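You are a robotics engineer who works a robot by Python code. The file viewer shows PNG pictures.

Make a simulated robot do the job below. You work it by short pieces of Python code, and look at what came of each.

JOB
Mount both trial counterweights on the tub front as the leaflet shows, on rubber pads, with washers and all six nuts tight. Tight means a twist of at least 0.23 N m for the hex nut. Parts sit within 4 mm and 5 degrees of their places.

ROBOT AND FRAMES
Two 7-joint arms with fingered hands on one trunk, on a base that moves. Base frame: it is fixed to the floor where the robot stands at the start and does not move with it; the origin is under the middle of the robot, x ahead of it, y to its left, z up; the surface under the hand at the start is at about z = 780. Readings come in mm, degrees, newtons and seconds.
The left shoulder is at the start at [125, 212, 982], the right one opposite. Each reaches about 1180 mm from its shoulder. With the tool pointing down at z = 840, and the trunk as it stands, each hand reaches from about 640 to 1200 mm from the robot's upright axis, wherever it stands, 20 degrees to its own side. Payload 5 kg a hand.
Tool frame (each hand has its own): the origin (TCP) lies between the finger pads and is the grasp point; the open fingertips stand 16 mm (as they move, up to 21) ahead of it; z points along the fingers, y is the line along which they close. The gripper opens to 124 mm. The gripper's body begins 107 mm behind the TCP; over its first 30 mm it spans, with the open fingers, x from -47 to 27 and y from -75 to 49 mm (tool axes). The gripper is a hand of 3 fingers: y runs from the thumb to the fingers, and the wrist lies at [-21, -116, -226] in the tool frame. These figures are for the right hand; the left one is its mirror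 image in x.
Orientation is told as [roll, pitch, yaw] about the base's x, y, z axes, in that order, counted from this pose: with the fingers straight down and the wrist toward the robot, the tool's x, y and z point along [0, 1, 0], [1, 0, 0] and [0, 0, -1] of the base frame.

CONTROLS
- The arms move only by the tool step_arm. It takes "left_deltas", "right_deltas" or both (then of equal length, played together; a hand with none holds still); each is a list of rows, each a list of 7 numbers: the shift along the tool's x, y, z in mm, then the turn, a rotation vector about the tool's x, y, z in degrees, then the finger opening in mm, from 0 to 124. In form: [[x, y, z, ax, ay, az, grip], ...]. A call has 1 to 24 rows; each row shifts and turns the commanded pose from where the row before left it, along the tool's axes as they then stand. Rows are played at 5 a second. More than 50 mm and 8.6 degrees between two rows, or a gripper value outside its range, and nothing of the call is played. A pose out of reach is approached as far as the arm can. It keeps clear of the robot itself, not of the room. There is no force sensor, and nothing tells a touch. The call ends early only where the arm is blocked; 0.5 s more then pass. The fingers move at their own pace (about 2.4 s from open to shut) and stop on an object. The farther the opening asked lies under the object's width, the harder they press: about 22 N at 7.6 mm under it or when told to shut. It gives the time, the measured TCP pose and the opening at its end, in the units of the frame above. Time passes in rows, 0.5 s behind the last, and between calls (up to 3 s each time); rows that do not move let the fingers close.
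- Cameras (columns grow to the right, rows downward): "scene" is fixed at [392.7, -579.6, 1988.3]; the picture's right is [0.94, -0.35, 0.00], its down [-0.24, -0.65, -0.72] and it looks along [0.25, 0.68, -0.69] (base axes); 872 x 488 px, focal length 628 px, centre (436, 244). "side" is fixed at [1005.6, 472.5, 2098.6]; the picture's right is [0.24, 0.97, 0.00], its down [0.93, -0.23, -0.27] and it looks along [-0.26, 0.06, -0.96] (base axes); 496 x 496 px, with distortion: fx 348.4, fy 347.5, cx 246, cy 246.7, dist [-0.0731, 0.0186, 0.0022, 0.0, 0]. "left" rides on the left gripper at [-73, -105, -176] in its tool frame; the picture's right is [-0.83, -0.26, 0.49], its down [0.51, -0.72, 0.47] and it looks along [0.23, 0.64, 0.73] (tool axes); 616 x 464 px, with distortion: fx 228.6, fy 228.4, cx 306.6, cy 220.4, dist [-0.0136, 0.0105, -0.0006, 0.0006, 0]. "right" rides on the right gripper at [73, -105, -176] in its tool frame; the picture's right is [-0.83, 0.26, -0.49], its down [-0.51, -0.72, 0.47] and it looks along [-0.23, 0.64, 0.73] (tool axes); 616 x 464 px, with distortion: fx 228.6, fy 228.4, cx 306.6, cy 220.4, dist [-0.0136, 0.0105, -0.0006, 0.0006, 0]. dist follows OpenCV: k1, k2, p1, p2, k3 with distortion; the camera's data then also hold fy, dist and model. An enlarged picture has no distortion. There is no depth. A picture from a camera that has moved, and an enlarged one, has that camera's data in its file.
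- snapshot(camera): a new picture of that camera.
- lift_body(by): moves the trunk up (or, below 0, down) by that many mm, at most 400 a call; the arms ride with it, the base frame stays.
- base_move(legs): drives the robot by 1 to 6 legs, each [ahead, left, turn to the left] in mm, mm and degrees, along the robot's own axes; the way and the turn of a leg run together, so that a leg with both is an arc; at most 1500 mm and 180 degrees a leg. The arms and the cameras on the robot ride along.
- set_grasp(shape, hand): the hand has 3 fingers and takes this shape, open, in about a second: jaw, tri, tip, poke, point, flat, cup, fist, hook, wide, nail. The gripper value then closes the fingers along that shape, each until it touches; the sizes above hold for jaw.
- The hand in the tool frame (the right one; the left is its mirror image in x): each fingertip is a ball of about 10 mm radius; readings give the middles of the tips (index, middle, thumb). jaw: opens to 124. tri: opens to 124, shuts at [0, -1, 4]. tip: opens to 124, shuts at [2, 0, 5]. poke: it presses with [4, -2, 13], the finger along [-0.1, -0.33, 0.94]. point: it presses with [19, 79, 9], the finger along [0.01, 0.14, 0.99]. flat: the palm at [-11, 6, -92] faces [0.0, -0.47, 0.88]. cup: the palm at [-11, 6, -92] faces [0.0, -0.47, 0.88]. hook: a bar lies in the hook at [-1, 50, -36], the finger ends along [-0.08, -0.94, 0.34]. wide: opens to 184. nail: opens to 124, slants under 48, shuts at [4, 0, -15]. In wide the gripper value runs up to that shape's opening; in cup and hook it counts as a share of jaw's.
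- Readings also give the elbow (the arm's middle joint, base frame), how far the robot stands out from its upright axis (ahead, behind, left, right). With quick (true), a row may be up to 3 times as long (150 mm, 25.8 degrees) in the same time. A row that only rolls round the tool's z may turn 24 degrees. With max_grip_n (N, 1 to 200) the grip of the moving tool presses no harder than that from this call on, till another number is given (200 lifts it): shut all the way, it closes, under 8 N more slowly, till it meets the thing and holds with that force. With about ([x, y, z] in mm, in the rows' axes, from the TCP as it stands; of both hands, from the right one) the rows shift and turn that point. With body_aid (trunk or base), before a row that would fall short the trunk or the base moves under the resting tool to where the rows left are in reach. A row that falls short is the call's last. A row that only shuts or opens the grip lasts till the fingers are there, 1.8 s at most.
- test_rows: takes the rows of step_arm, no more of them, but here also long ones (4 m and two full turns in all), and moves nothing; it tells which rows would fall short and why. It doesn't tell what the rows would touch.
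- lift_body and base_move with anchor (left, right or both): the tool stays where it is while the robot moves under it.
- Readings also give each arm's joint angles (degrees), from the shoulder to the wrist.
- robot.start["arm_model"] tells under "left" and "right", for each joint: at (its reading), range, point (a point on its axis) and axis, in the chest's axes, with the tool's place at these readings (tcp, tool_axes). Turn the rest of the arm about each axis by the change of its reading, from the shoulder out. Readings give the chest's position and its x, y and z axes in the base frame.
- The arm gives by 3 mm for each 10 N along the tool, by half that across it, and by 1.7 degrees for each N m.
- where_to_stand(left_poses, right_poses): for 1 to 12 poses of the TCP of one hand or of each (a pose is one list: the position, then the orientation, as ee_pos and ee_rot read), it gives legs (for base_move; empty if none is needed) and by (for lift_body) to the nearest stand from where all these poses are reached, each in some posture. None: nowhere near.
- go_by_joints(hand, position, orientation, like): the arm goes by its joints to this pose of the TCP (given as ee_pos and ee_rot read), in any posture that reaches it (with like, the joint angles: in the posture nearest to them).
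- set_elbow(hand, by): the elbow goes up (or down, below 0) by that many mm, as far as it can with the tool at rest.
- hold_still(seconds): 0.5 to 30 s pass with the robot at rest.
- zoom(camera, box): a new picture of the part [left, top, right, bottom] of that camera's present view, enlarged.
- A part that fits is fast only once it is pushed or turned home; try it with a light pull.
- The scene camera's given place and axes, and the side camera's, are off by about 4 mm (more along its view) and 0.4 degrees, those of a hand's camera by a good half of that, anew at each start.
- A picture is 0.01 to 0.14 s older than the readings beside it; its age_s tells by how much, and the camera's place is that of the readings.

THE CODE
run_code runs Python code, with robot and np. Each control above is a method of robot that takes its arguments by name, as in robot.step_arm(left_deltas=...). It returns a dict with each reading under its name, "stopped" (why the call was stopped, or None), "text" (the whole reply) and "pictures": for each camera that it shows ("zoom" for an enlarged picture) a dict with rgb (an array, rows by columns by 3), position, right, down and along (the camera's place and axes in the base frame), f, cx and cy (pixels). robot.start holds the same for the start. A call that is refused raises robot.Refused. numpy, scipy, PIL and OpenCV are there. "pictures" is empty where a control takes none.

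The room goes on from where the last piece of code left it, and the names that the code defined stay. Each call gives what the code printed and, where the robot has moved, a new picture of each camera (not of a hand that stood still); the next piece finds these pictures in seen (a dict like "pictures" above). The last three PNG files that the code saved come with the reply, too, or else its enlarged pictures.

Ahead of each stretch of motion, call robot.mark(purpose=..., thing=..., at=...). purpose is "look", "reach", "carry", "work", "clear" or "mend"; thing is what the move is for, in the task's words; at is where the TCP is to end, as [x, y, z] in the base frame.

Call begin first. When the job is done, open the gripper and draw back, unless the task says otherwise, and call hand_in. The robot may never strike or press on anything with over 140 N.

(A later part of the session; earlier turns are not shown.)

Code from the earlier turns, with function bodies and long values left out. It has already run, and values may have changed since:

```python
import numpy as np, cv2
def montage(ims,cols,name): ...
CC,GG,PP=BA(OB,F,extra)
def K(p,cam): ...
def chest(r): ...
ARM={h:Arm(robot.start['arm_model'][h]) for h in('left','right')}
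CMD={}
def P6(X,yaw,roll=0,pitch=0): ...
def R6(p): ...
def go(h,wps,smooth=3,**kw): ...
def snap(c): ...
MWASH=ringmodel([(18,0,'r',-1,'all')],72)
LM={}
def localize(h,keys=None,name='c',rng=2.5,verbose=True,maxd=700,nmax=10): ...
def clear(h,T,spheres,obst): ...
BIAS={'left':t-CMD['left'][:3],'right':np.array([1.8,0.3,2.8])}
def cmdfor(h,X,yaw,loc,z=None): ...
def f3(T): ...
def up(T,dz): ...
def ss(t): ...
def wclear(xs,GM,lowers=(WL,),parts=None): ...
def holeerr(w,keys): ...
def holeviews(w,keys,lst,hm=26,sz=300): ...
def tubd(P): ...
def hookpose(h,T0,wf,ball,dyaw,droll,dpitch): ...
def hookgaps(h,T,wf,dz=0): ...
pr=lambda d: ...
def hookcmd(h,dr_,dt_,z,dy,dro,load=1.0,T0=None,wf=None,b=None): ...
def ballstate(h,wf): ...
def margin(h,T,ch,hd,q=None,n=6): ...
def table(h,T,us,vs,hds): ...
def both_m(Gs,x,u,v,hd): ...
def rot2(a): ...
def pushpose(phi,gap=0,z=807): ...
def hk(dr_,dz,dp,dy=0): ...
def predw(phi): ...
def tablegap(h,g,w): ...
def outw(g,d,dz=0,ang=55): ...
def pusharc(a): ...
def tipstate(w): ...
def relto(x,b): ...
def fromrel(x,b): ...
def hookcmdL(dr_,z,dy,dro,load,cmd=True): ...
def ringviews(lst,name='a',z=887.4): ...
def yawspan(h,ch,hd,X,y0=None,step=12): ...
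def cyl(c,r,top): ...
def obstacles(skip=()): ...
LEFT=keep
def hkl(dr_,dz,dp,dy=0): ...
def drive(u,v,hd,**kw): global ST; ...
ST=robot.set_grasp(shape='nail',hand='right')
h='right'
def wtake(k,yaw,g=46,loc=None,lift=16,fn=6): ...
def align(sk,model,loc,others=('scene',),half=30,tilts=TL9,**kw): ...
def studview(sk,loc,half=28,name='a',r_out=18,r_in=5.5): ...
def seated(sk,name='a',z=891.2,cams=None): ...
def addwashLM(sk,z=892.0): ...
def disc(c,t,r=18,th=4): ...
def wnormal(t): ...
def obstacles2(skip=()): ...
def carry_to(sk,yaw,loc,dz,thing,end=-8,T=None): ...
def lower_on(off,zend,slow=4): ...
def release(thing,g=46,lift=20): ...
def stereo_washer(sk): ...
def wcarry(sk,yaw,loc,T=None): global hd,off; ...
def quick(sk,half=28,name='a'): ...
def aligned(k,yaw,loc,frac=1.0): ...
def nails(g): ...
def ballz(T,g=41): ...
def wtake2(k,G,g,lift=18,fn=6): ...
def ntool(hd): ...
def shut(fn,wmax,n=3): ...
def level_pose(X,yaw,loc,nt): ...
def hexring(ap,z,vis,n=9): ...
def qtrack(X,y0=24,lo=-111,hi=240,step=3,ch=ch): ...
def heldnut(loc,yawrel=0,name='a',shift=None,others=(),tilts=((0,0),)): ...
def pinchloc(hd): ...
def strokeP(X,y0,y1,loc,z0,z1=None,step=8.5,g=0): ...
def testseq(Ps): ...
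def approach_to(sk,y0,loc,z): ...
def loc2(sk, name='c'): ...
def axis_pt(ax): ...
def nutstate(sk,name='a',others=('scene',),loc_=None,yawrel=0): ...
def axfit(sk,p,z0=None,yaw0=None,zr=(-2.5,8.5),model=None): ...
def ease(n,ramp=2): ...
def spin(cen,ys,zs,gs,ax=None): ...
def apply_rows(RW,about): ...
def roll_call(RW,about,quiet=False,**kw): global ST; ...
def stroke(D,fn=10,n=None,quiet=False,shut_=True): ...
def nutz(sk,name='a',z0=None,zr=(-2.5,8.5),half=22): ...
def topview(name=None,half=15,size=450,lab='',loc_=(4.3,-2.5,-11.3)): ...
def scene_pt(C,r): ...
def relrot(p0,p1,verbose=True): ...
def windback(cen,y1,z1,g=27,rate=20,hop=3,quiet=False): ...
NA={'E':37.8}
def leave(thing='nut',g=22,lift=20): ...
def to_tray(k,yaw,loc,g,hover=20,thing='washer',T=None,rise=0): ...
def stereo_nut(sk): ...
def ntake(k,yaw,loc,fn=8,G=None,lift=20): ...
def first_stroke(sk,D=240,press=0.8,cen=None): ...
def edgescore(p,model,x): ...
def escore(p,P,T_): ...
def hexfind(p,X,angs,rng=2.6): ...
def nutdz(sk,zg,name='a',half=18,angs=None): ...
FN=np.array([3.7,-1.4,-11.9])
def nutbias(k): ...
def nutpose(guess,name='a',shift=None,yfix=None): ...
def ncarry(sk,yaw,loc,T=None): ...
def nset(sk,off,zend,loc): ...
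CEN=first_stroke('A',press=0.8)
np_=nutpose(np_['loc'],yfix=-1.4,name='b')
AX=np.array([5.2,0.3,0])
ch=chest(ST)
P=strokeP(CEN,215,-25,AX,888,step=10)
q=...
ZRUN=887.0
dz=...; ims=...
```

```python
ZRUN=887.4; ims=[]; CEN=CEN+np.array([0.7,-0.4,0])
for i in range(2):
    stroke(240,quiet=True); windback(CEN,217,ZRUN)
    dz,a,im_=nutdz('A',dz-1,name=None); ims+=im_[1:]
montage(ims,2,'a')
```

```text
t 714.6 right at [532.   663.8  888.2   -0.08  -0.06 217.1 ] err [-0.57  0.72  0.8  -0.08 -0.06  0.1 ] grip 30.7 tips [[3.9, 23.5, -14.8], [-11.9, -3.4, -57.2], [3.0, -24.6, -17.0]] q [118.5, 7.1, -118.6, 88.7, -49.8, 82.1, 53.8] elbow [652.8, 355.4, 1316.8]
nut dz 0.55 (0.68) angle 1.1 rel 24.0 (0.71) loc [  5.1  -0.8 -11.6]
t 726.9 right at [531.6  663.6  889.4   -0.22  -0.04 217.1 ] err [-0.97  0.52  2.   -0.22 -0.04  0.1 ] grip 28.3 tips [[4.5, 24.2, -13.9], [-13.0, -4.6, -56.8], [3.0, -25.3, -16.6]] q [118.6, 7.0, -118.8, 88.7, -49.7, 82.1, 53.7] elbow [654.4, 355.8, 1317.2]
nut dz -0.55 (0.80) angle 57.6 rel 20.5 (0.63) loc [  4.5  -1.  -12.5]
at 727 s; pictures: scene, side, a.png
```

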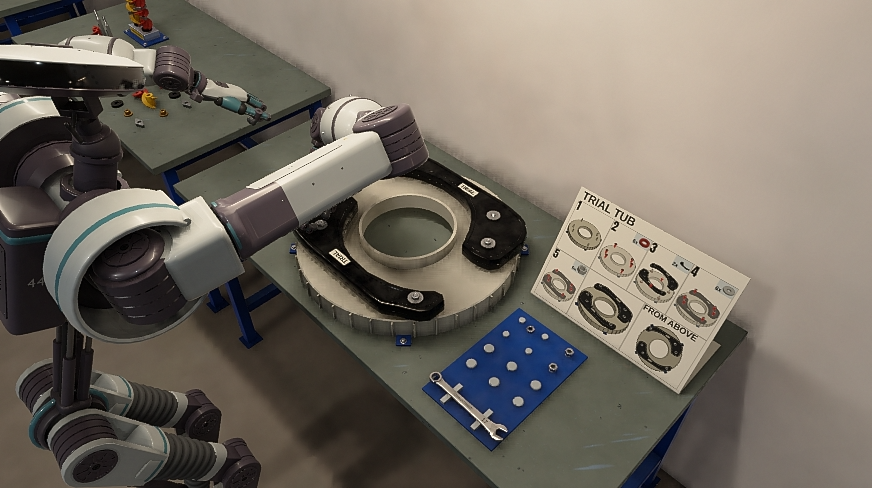

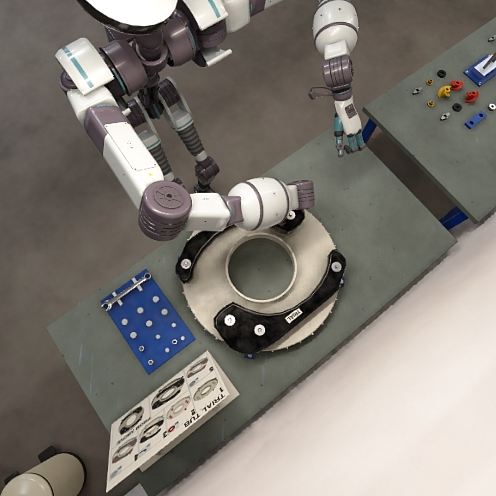

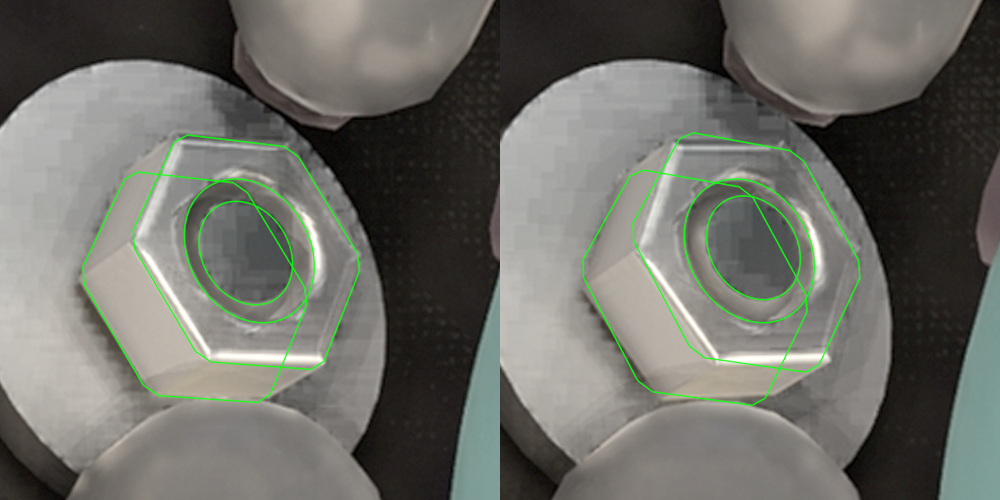

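```python
ANG=np.arange(-28,32,3.0)
dz,a,ims=nutdz('A',-0.6,name=None,angs=ANG)
rel=(a-CMD[h][5])%60; back_=60-rel+3 if rel>12 else 0; print('roll on',back_)
roll_call([[0,0,0,0,0,back_*f_,27] for f_ in(0.3,0.45,0.25)],AX,quiet=True)
stroke(CMD[h][5]+24); im,rel=topview(loc_=(4.6,-1.5,-9.5))
windback(CEN,216+min(max(rel-3,-3),6),ZRUN)
dz,a,im_=nutdz('A',dz-0.8,name=None,angs=ANG); montage(ims[1:]+[im]+im_[1:],3,'a')
```

```text
nut dz -0.45 (0.69) angle 8.1 rel -29.0 (0.74) loc [  4.3  -1.  -12.3]
roll on 31.899825466853315
t 735.1 right at [531.7  651.1  891.4   -0.05   0.13 -23.5 ] err [-1.37 -3.02  4.   -0.05  0.13  0.5 ] grip 9.7 tips [[3.7, 15.0, -14.3], [-13.0, -2.9, -71.3], [2.0, -15.7, -15.6]] q [113.2, 9.2, -112.5, 115.2, 65.0, -103.1, 155.0] elbow [660.0, 340.1, 1278.8]
hand yaw -23.52 lag 0.48 nut rel 7.5 nut 44.0
t 740.3 right at [532.4  662.1  889.8    0.23   0.2  220.8 ] err [ 0.09 -0.79  2.4   0.23  0.2   0.3 ] grip 27.0 tips [[4.3, 22.8, -14.4], [-12.5, -3.6, -56.9], [2.7, -24.9, -16.1]] q [117.8, 7.0, -117.9, 88.7, -51.5, 83.9, 51.4] elbow [651.7, 359.3, 1312.2]
nut dz -1.55 (0.85) angle 40.8 rel 0.0 (0.64) loc [  4.2  -0.4 -10. ]
at 740 s; pictures: scene, right, side, a.png
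```

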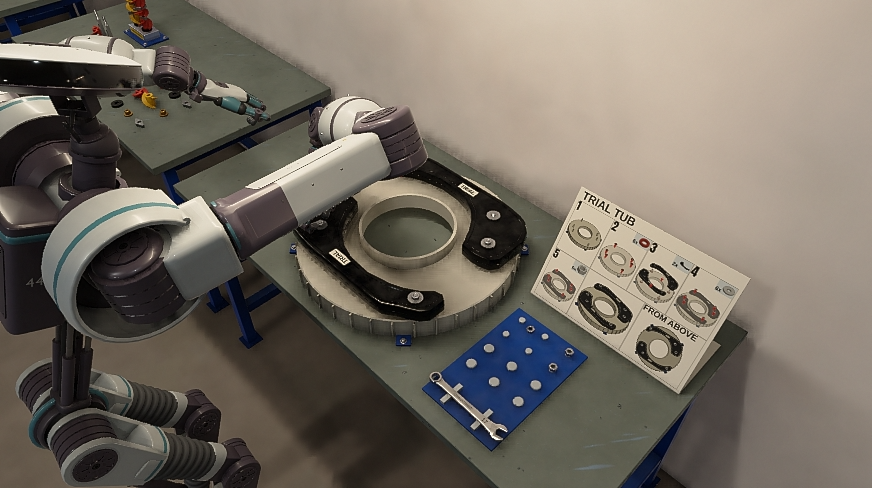

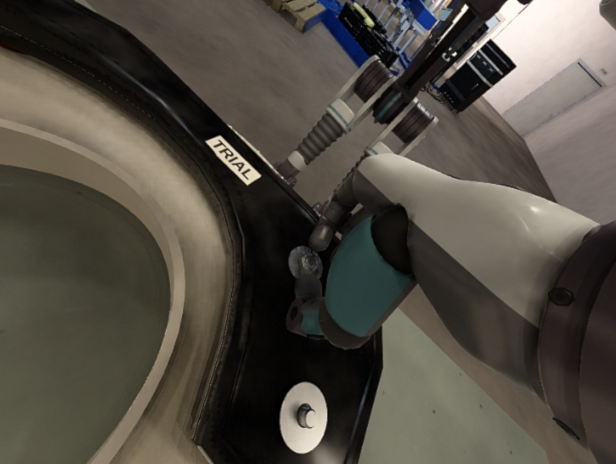

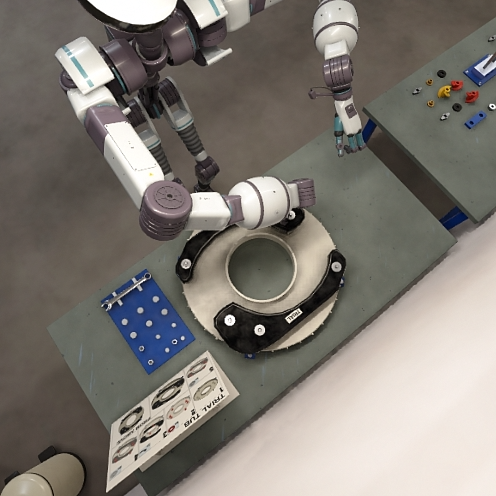

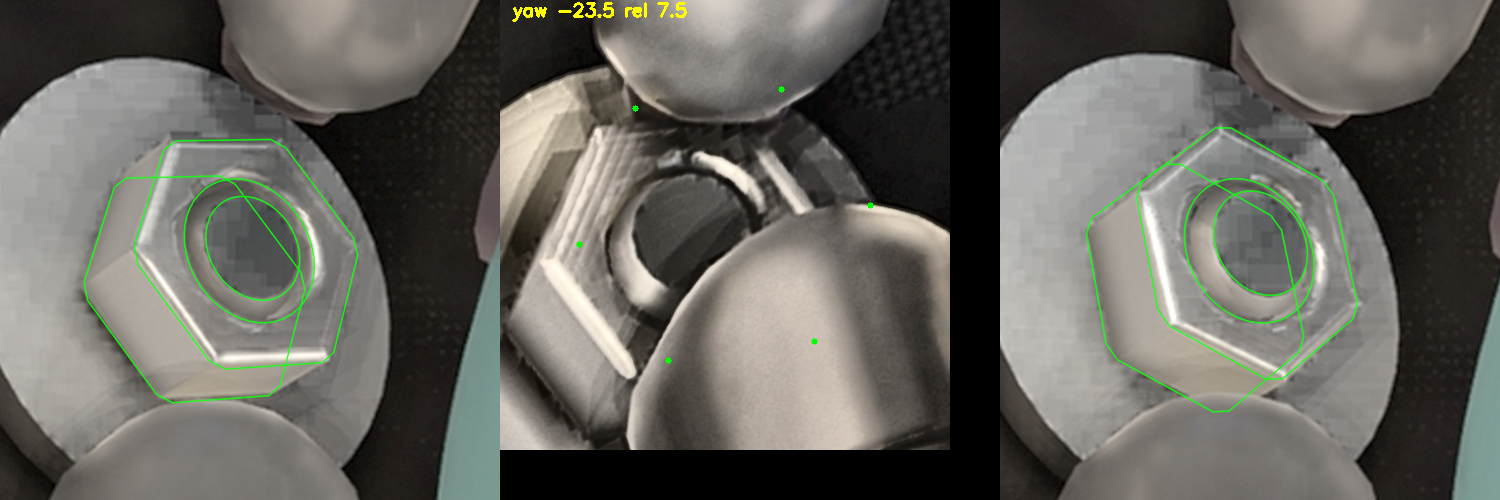

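```python
roll_call([[0,0,0,0,0,0,0],[0,0,0,0,0,0,0]],AX,max_grip_n=30,quiet=True)
stroke(100,fn=30,n=12,shut_=False); TV=[topview(loc_=(4.6,-1.5,-10))[0]]; montage(TV,1,'a')
```

```text
t 745.2 right at [539.   661.6  890.     0.02   0.36 120.9 ] err [-1.09  0.48  2.6   0.02  0.36  0.4 ] grip 10.1 tips [[6.2, 16.6, -13.6], [-12.7, -2.9, -70.3], [3.1, -15.1, -15.9]] q [131.1, 20.2, -135.0, 110.3, -45.5, 16.4, 128.6] elbow [665.1, 241.6, 1403.7]
hand yaw 120.88 lag 0.38 nut rel 7.0 nut 7.9
at 745 s; pictures: scene, right, side, a.png
```

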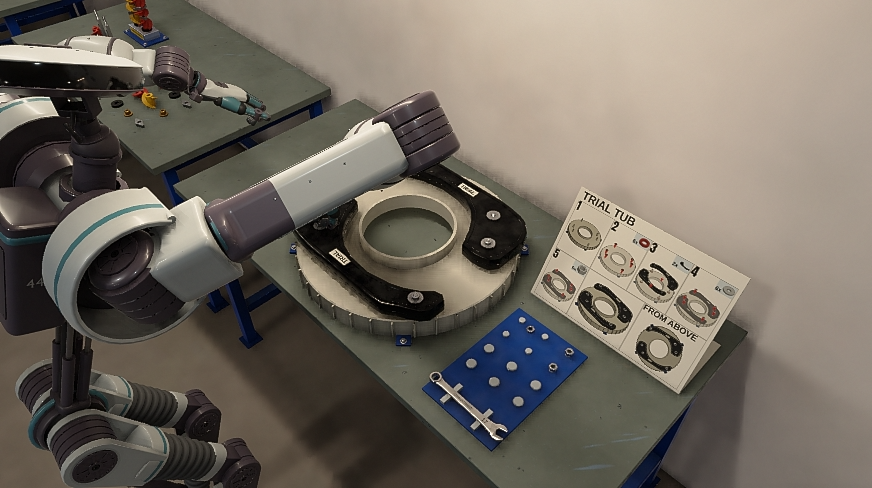

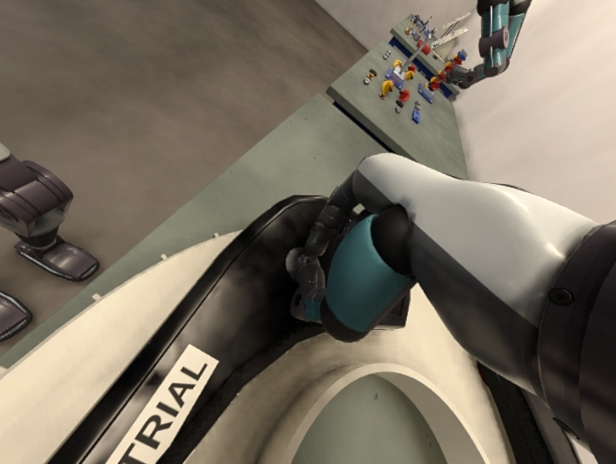

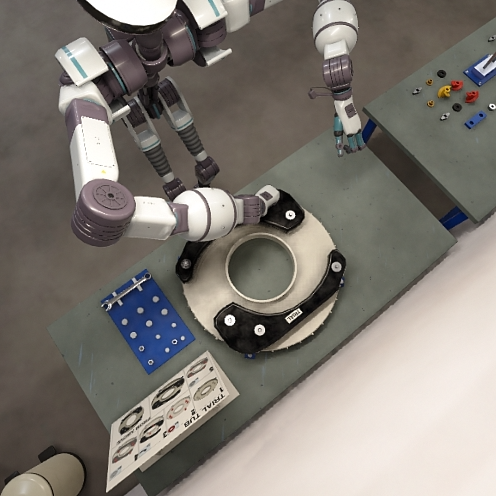

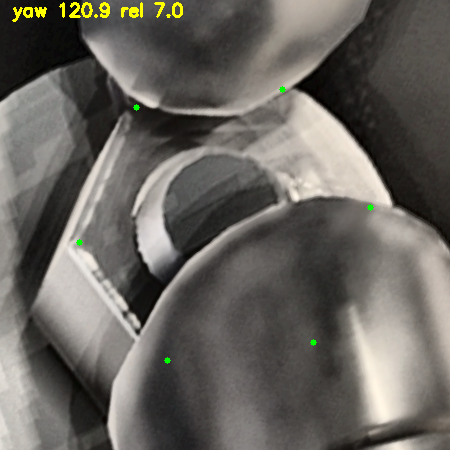

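```python
def feel(step=35,nmax=3,lim=-25,fn=30):
    global TV
    prev=None
    for i in range(nmax):
        if CMD[h][5]-step<lim: break
        stroke(step,fn=fn,n=5,shut_=False); im,rel=topview(loc_=(4.6,-1.5,-10)); TV.append(im)
        if not -2<rel<13: return True
    return False
print('stalled',feel()); montage(TV,4,'a')
```

```text
t 747.4 right at [538.9  658.9  891.2   -0.09   0.21  85.8 ] err [-1.72  0.86  3.8  -0.09  0.21  0.3 ] grip 9.8 tips [[6.2, 16.6, -13.6], [-12.7, -2.9, -70.3], [1.9, -14.6, -15.5]] q [140.3, 11.7, -146.0, 120.6, 10.1, -17.3, 108.4] elbow [631.6, 296.6, 1474.9]
hand yaw 85.85 lag 0.35 nut rel 11.0 nut 36.8
t 749.1 right at [540.1  654.9  890.5    0.05   0.22  50.5 ] err [ 0.82 -0.3   3.1   0.05  0.22 -0.  ] grip 9.8 tips [[6.2, 16.6, -13.6], [-12.7, -2.9, -70.3], [0.7, -15.8, -15.8]] q [126.5, 20.4, -128.6, 125.9, 35.1, -55.1, 103.3] elbow [673.9, 244.3, 1374.4]
hand yaw 50.53 lag 0.03 nut rel -28.0 nut 22.5
stalled True
at 749 s; pictures: scene, right, side, a.png
```

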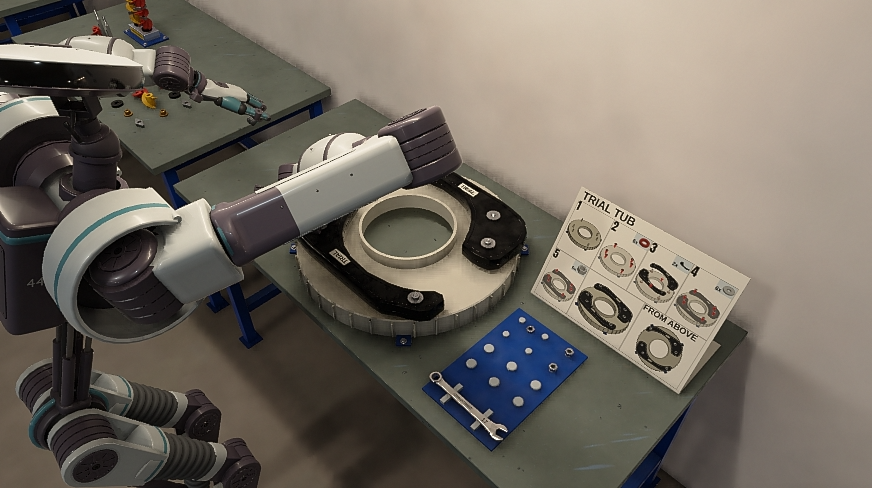

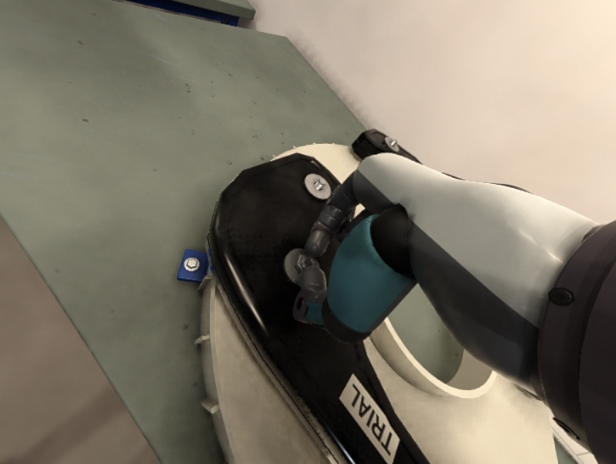

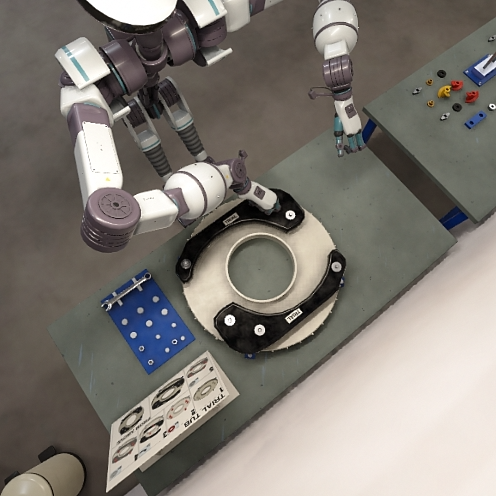

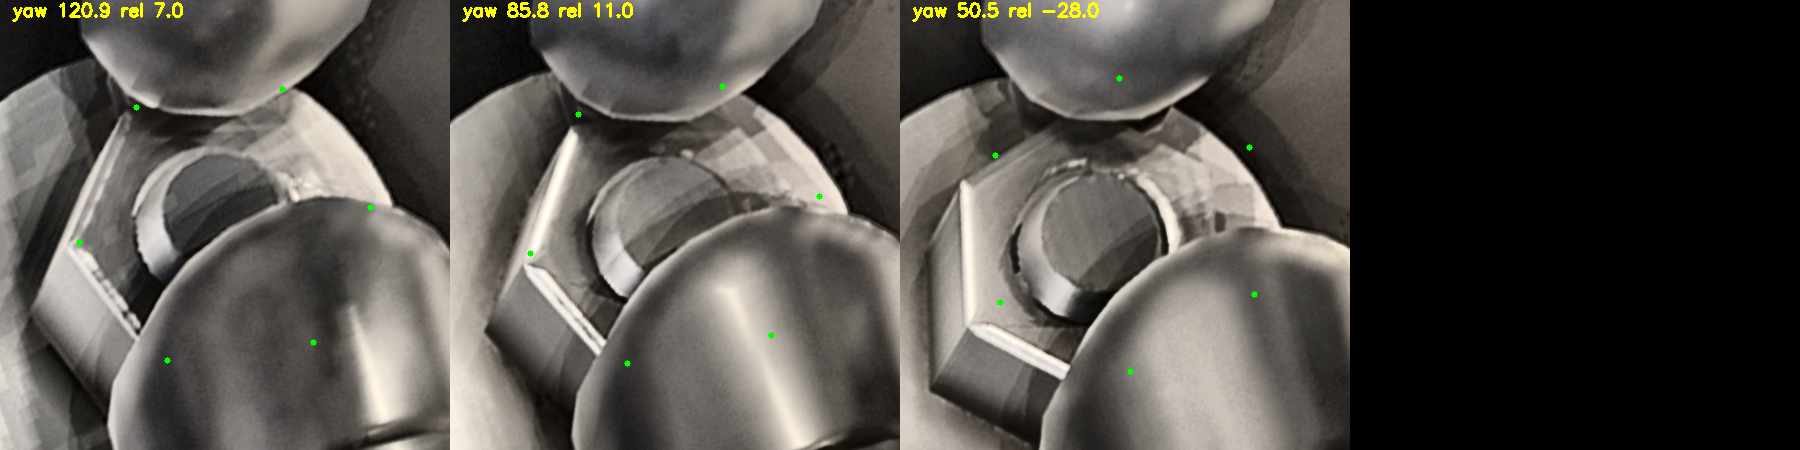

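```python
NA['A']=22.5
robot.mark(purpose='clear',thing='nut',at=f3(up(CMD[h][:6],18)))
roll_call([[0,0,0,0,0,0,26]],AX,quiet=True)
ob=obstacles(('n3',))
for y in list(range(-20,20,4))+list(range(40,72,4))+list(range(100,132,4)):
    T=P6(PP['n3'],y); T[:3]=PP['n3']-R6(T)@FN
    print(y,sorted([(float(clear(h,T,nails(20),{n_:f})[0]),n_) for n_,f in ob.items()])[:3])
```

```text
-20 [(-0.8, 'd2'), (5.9, 'qn4'), (11.6, 'd3')]
-16 [(-1.4, 'd2'), (7.4, 'qn4'), (13.0, 'd3')]
-12 [(-1.5, 'd2'), (8.9, 'qn4'), (14.4, 'd3')]
-8 [(-1.3, 'd2'), (10.4, 'qn4'), (15.7, 'd3')]
-4 [(-0.5, 'd2'), (11.9, 'qn4'), (17.1, 'd3')]
0 [(0.8, 'd2'), (13.5, 'qn4'), (18.4, 'd3')]
4 [(2.7, 'd2'), (15.0, 'qn4'), (19.6, 'd3')]
8 [(5.1, 'd2'), (16.6, 'qn4'), (20.9, 'd3')]
12 [(7.7, 'd2'), (16.8, 'qn4'), (21.7, 'd3')]
16 [(10.7, 'd2'), (17.2, 'qn4'), (20.4, 'd3')]
40 [(4.0, 'qn1'), (11.8, 'd3'), (21.0, 'qn4')]
44 [(2.2, 'qn1'), (10.3, 'd3'), (21.8, 'qn4')]
48 [(0.9, 'qn1'), (8.8, 'd3'), (21.3, 'qn4')]
52 [(0.1, 'qn1'), (7.2, 'd3'), (19.9, 'qn4')]
56 [(-0.1, 'qn1'), (5.7, 'd3'), (18.5, 'qn4')]
60 [(0.3, 'qn1'), (4.1, 'd3'), (17.1, 'qn4')]
64 [(1.2, 'qn1'), (2.6, 'd3'), (15.6, 'qn4')]
68 [(1.1, 'd3'), (2.6, 'qn1'), (14.2, 'qn4')]
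100 [(-6.9, 'd3'), (-2.6, 'qn4'), (25.5, 'qn1')]
104 [(-6.9, 'd3'), (-3.7, 'qn4'), (28.8, 'qn1')]
108 [(-6.6, 'd3'), (-4.1, 'qn4'), (32.1, 'qn1')]
112 [(-6.0, 'd3'), (-4.1, 'qn4'), (34.6, 'tub')]
116 [(-5.2, 'd3'), (-4.1, 'qn4'), (34.4, 'tub')]
120 [(-4.2, 'd3'), (-4.1, 'qn4'), (32.6, 'd2')]
124 [(-4.1, 'qn4'), (-3.0, 'd3'), (30.0, 'd2')]
128 [(-4.1, 'qn4'), (-1.7, 'd3'), (27.5, 'd2')]
at 751 s; pictures: scene, right, side
```

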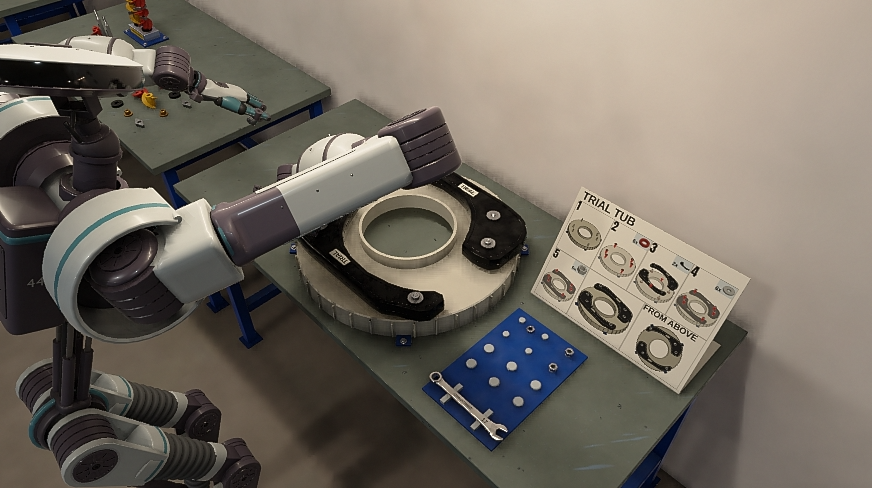

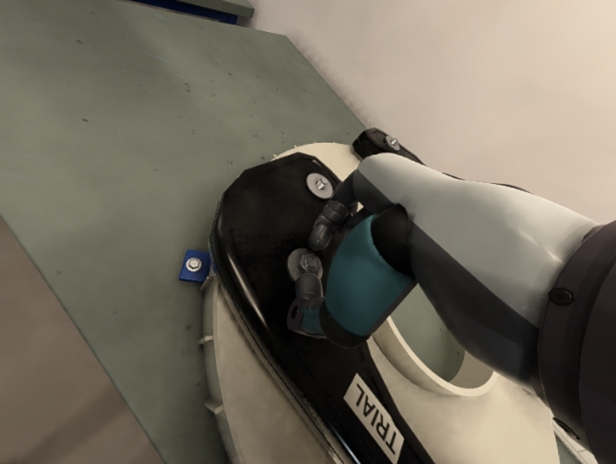

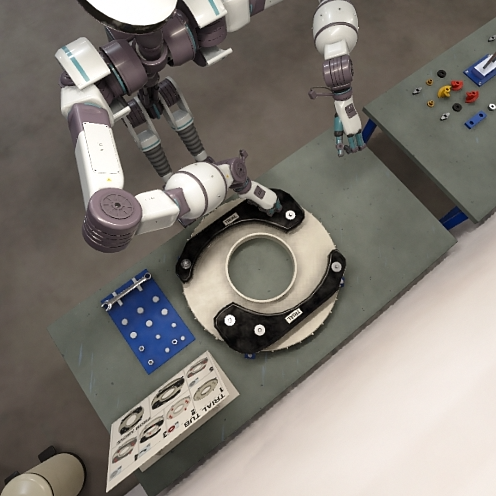

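```python
LM.pop('uA',None); BIAS[h]=np.array([0.0,-0.3,1.8])+R6(P6([0,0,0],46))@[1.1,1.0,0]
to_tray('n3',46,FN,20,hover=28,thing='nut',rise=18)
BIAS[h]=nutbias('n3')
t,R,d=localize(h,keys=['n2','n5','n3','uE','sD','uD'],rng=3.5,maxd=450)
bs={c:K(snap(c),c) for c in('scene','side')}
ims,x,w=stereo_nut('A'); montage(ims,2,'b')
```

```text
t 755.7 right at [935.9  224.9  808.9    0.21   0.08  46.3 ] err [-0.55  2.44  1.25  0.21  0.08  0.3 ] grip 18.2 tips [[5.5, 20.6, -14.5], [-12.9, -4.1, -57.3], [3.0, -19.9, -16.3]] q [112.0, 66.0, -120.8, 86.7, 96.8, -21.6, -7.1] elbow [574.1, -108.1, 1264.4]
seen [-0.1   0.25  0.  ] -6.891744435654588 0.62 bias [-0.49  3.    1.97]
localize right shift [ 0.22 -0.42 -0.16] +- [0.14 0.11 0.17] {'n3': 0.0, 'n2': 1.0, 'n5': 0.4, 'uE': 2.3} tool [936.08 225.28 809.46] -cmd [-0.37  2.83  1.81]
A nut-stud [-0.09  0.23 -1.49] angle 23.6 0.63 washer [-0.46 -0.51 -9.41] [ 0.4 -0. ] 0.94
at 756 s; pictures: scene, right, side, a.png, c.png, b.png
```

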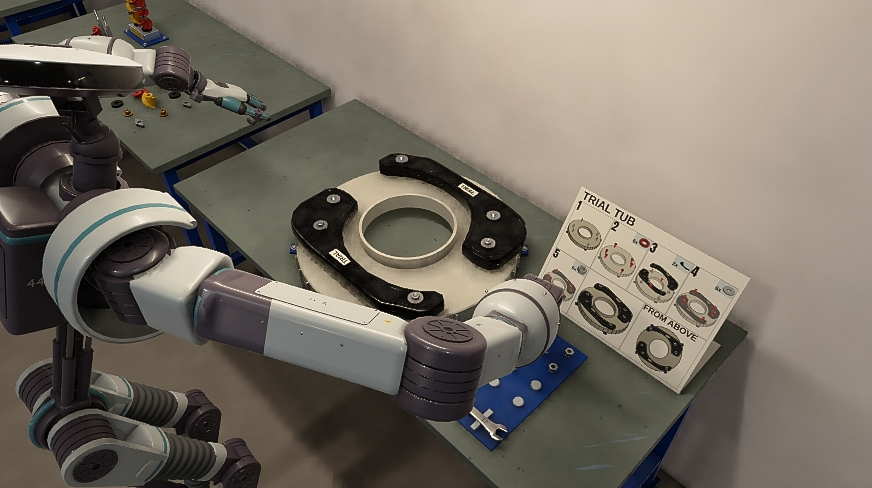

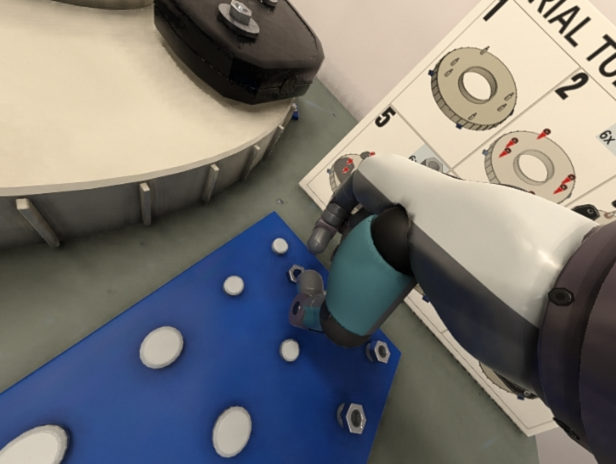

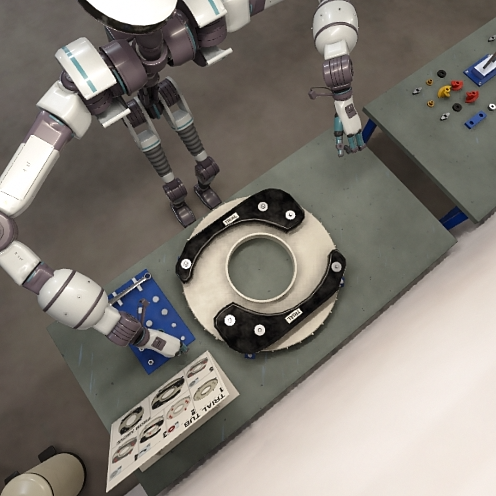

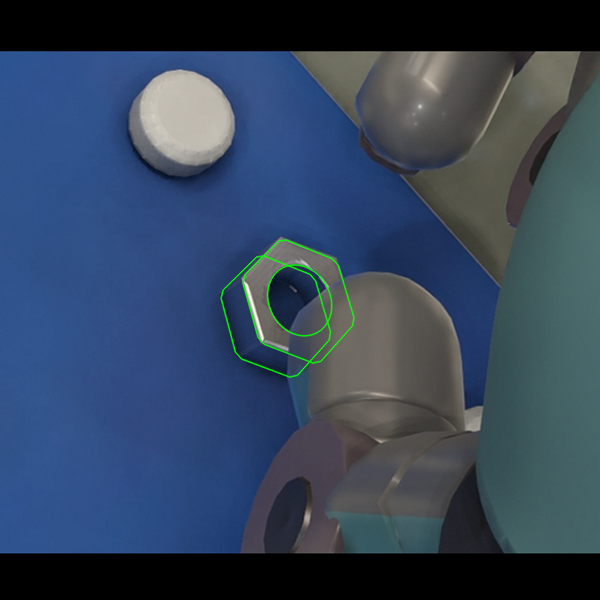

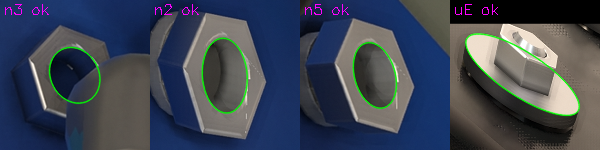

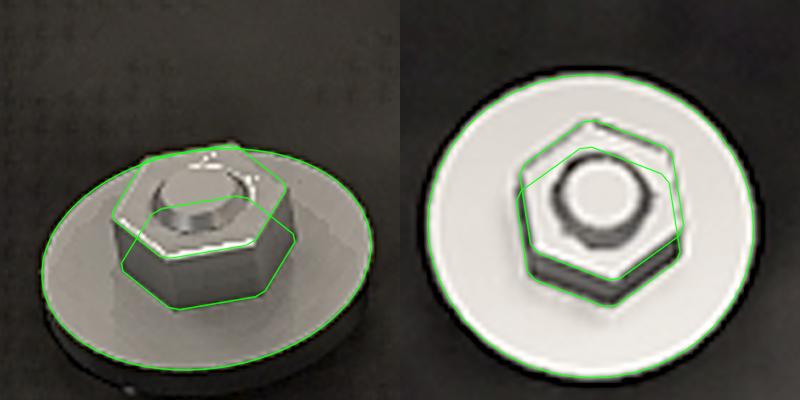

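```python
LM['uA']=(w[:3].copy(),MWASH,24)
BIAS[h]=np.array([-0.4,2.4,1.8])
def ntake(k,yaw,loc,fn=8,lift=20,g=22):
    G=cmdfor(h,PP[k],yaw,loc)
    go(h,[(up(G,8),g,11),(G,g,4)],smooth=2)
    w=shut(fn,13.5); LM.pop(k,None); LEFT.discard(k); assert 6<w<14.5
    robot.mark(purpose='carry',thing='nut',at=f3(up(G,lift)))
    go(h,[(up(CMD[h][:6],lift),0,8)],smooth=1)
np_=None
ntake('n3',46,FN,lift=24,g=20)
np_=nutpose([4.6,-1.4,-9],yfix=-1.4); loc=np_['loc']
for y0,y1 in((200,-40),(190,-50),(235,-65)):
    print(y0,y1,testseq([approach_to('B',y0,loc,893),strokeP(PP['sB'],y0,y1,loc,888,step=17)[1:]])[:160])
```

```text
t 757.2 right at [937.   224.1  781.3    0.21   0.08  46.3 ] err [0.25 2.86 1.65 0.21 0.08 0.3 ] grip 18.2 tips [[5.5, 20.6, -14.5], [-12.9, -4.1, -57.3], [3.0, -19.9, -16.3]] q [109.3, 64.4, -121.1, 84.4, 99.0, -19.0, -9.5] elbow [578.3, -97.1, 1256.6]
width 11.4 [[5.8, 15.2, -14.5], [-13.8, -5.0, -64.1], [2.3, -17.2, -17.1]]
t 759.6 right at [936.9  225.   806.3    0.07  -0.07  46.5 ] err [ 0.15  3.76  2.65  0.07 -0.07  0.5 ] grip 8.8 tips [[5.8, 15.2, -14.5], [-12.1, -3.4, -71.3], [2.0, -17.6, -17.1]] q [111.3, 65.7, -120.6, 86.1, 97.3, -21.3, -7.8] elbow [574.3, -104.4, 1260.4]
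nut in tool [ 4.39 -1.4  -7.17] tilt about tool x,y [-5. -4.] rel 3.9 score 0.65
200 -40 every row is in reach
right fingertips at the last pose, as now bent (base frame): [[604.0, 741.0, 904.0], [578.0, 737.0, 961.0], [578.0, 759.0, 906.0]]
190 -50 every row is in reach
right fingertips at the last pose, as now bent (base frame): [[603.0, 738.0, 904.0], [576.0, 740.0, 961.0], [580.0, 761.0, 906.0]]
235 -65 every row is in reach
right fingertips at the last pose, as now bent (base frame): [[599.0, 736.0, 904.0], [574.0, 744.0, 961.0], [583.0, 764.0, 906.0]]
at 760 s; pictures: scene, right, side, a.png
```

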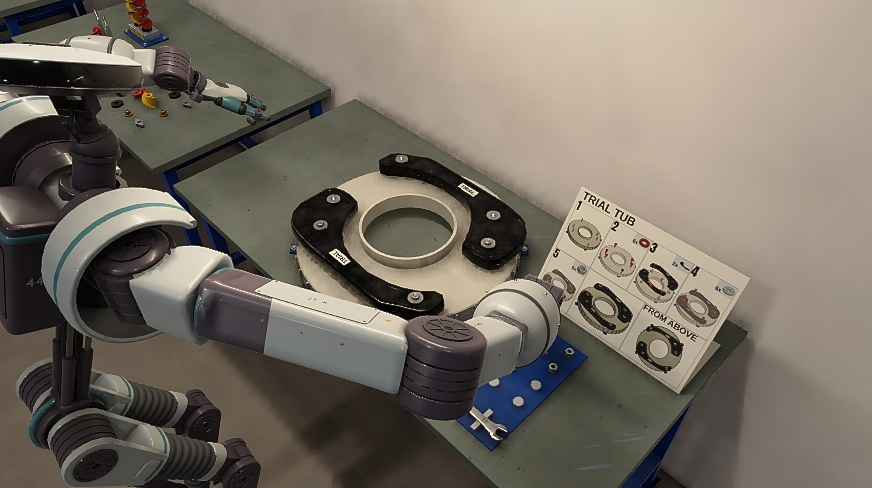

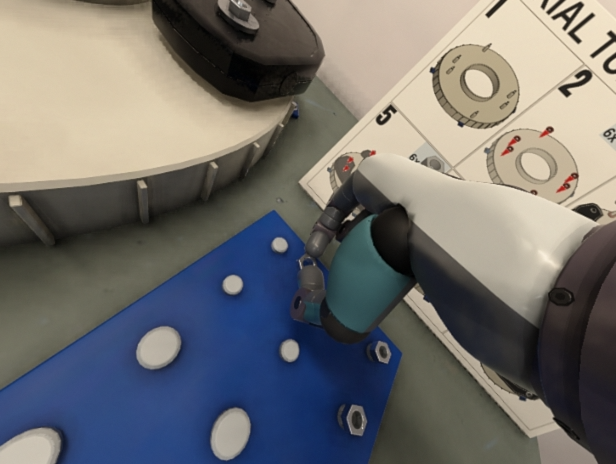

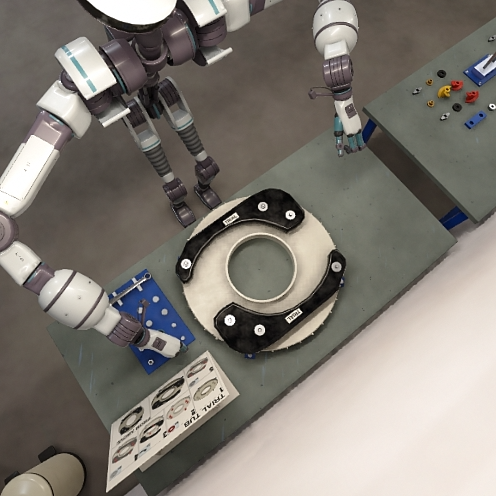

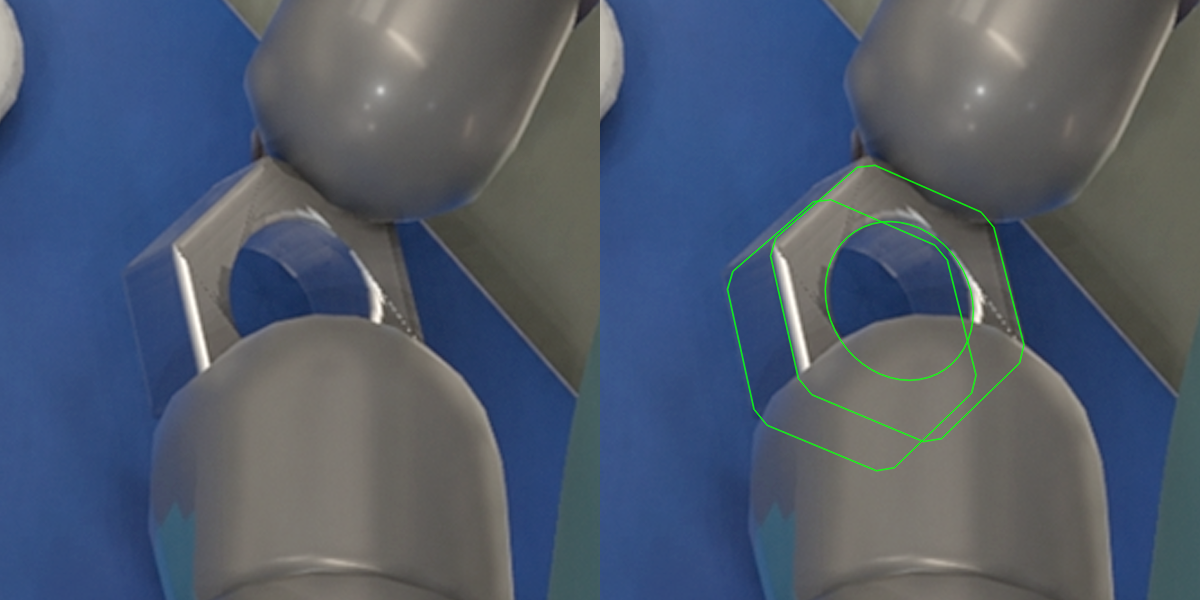

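```python
np_,off,n,d=ncarry('B',197,loc)
```

```text
t 766.3 right at [589.1  755.   908.5   -0.22   0.04 197.4 ] err [-1.73 -0.14  3.44 -0.22  0.04  0.4 ] grip 8.7 tips [[5.7, 14.6, -14.1], [-12.1, -3.4, -71.3], [2.0, -17.6, -17.1]] q [107.5, 4.2, -102.0, 68.5, 124.3, -90.8, -113.4] elbow [641.4, 382.6, 1236.2]
localize right shift [-0.5  -0.98  0.88] +- [0.55 0.23 0.57] {'sA': 0.3, 'uA': 0.3} tool [588.68 753.88 907.39] -cmd [-2.15 -1.26  2.32]
washer resid [-0.06 -0.71 -0.  ] 0.64 shift [-0.44 -0.27  0.88]
nut in tool [ 4.45 -1.4  -7.39] tilt about tool x,y [-5.3  1.3] rel 5.4 score 0.55
top off [-1.02  1.33 14.16] bottom off [-1.68  0.88  6.2 ] normal [0.08 0.06 1.  ]
at 766 s; pictures: scene, right, side, c.png, a.png
```

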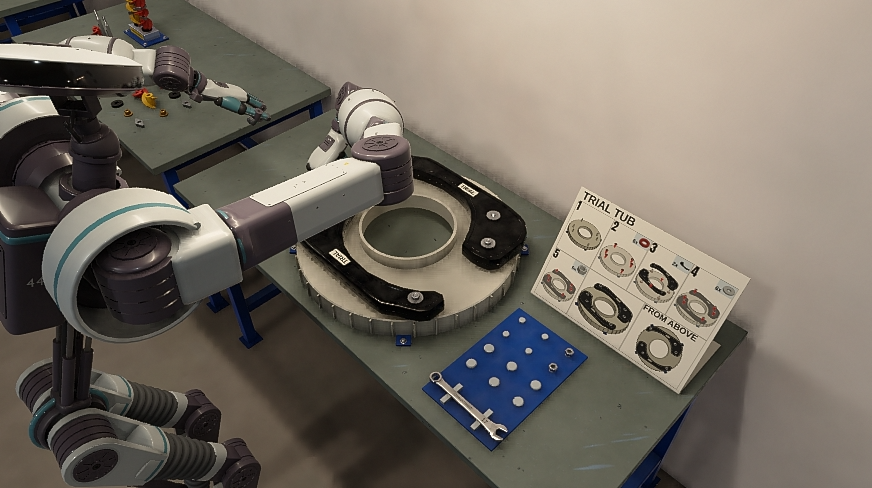

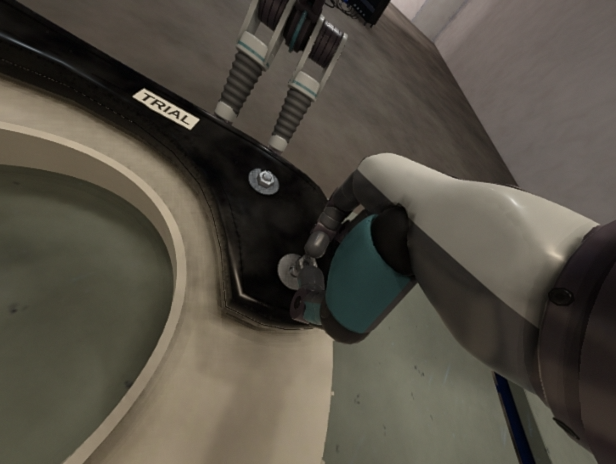

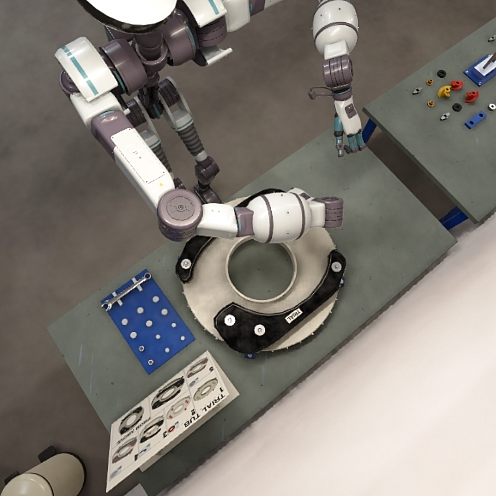

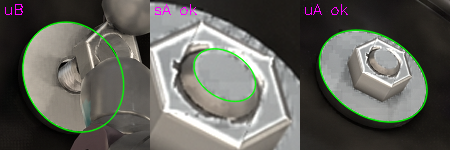

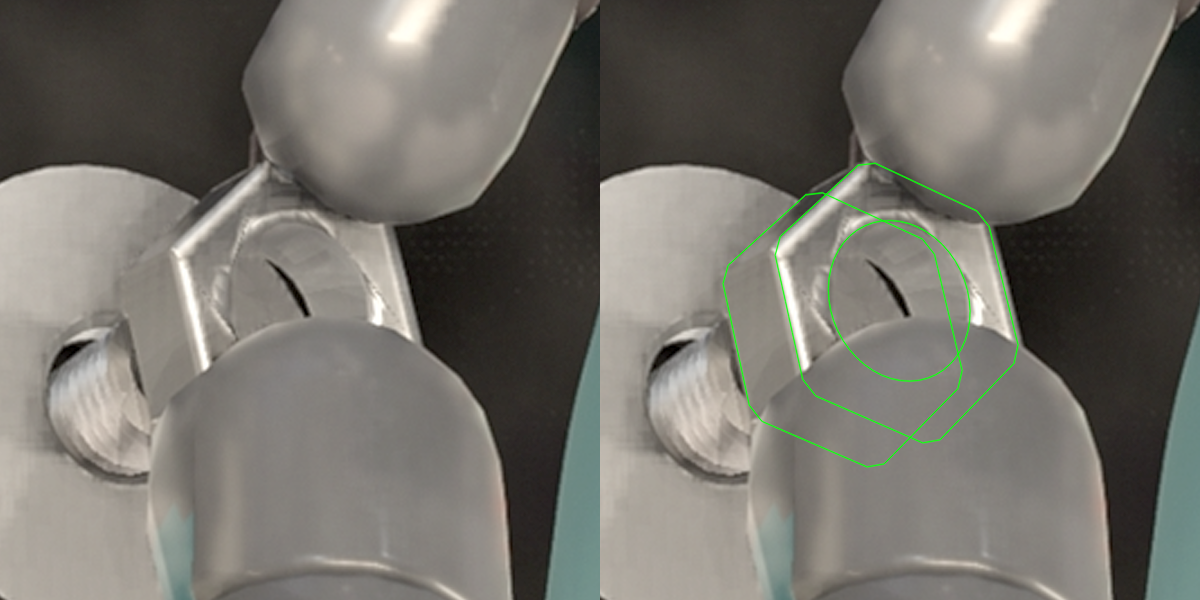

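```python
np_,o=nset('B',np.array([-1.6,0.6,14.1]),4.2,np_['loc'])
```

```text
t 767.7 right at [589.7  755.7  898.    -0.22   0.04 197.3 ] err [-2.73  1.16  2.84 -0.22  0.04  0.3 ] grip 8.8 tips [[5.7, 14.6, -14.1], [-12.1, -3.4, -71.3], [2.0, -17.6, -17.1]] q [106.7, 4.1, -102.1, 67.9, 123.6, -90.6, -113.9] elbow [640.2, 382.9, 1229.9]
localize right shift [-0.16 -1.93  0.49] +- [0.56 0.23 0.56] {'sA': 0.7, 'uA': 0.4} tool [589.74 753.47 898.22] -cmd [-2.69 -1.07  3.06]
washer resid [-0.44 -0.44 -0.  ] 0.54 shift [ 0.28 -1.48  0.49]
nut in tool [ 4.47 -1.4  -7.23] tilt about tool x,y [-8.3  0.3] rel 6.6 score 0.61
top off [0.43 0.6  4.83] bottom off [-0.67  0.18 -3.09] normal [0.14 0.05 0.99] bias [-2.24 -0.63  3.06]
at 768 s; pictures: scene, right, side, a.png
```

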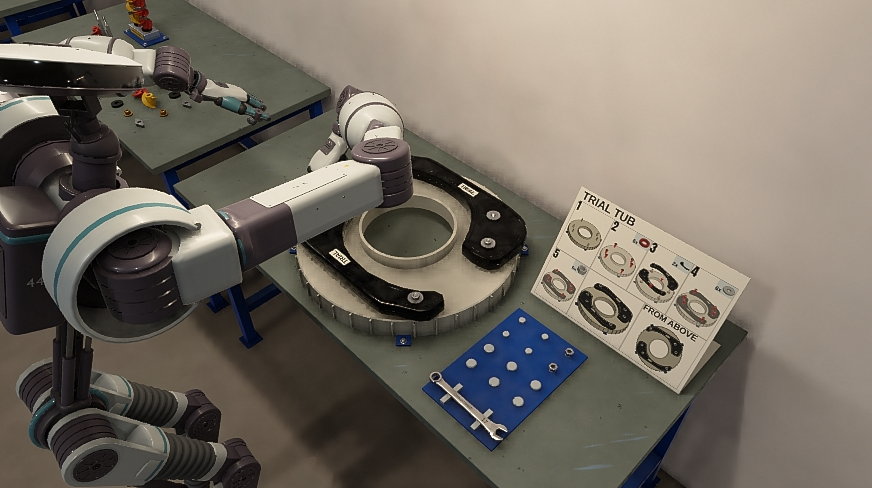

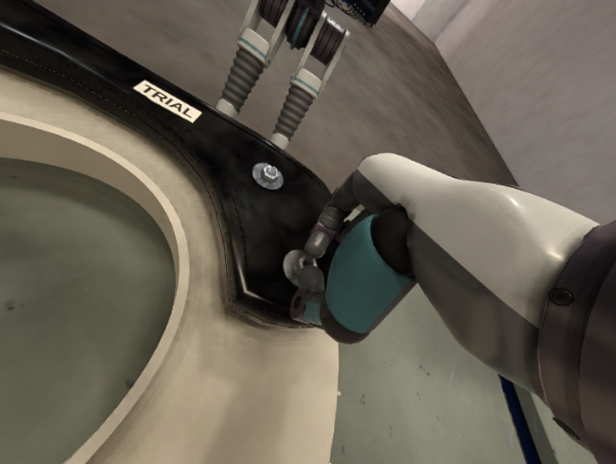

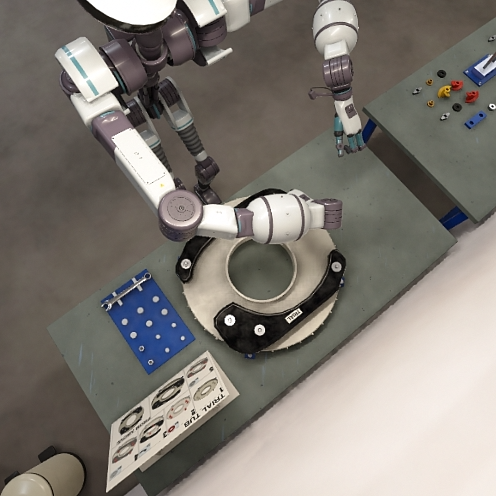

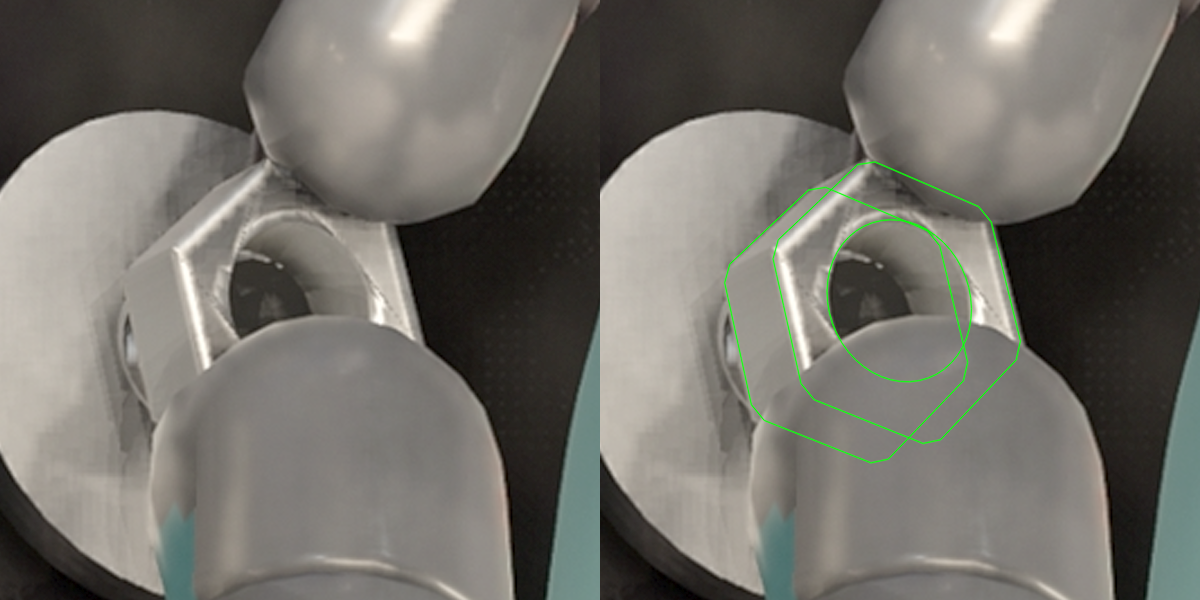

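```python
AX=np.array([5.6,0.6,0])
CEN=first_stroke('B',press=1.8)
AX=np.array([5.2,0.5,0])
im,rel=topview(loc_=(4.6,-1.5,-8))
windback(CEN,197+np.clip(rel-3,-3,6),886.8)
dz,a,ims=nutdz('B',3.3,angs=ANG,name=None); montage([im]+ims,3,'a')
```

```text
axis now - nominal [ 1.16 -0.88]
t 774.6 right at [587.3  744.9  896.1    0.22  -0.2  -42.8 ] err [-0.78 -1.3   3.14  0.22 -0.2   0.2 ] grip 9.9 tips [[5.6, 15.5, -14.1], [-12.1, -3.4, -71.3], [3.7, -15.8, -16.3]] q [108.3, 1.3, -105.1, 91.7, 70.4, -109.1, 156.8] elbow [633.0, 406.1, 1238.9]
hand yaw -42.72 lag 0.28 nut rel 8.0 nut 25.3
t 780.5 right at [591.6  753.7  890.3   -0.17   0.15 202.3 ] err [ 0.75 -1.19  3.5  -0.17  0.15  0.3 ] grip 27.4 tips [[4.3, 23.6, -13.6], [-12.9, -3.7, -57.1], [2.9, -24.1, -15.5]] q [115.5, -0.6, -118.8, 66.7, -42.0, 84.5, 54.9] elbow [627.7, 417.8, 1292.4]
nut dz 2.95 (0.97) angle 26.8 rel 4.5 (0.80) loc [  3.5   0.2 -13.3]
at 780 s; pictures: scene, right, side, a.png
```

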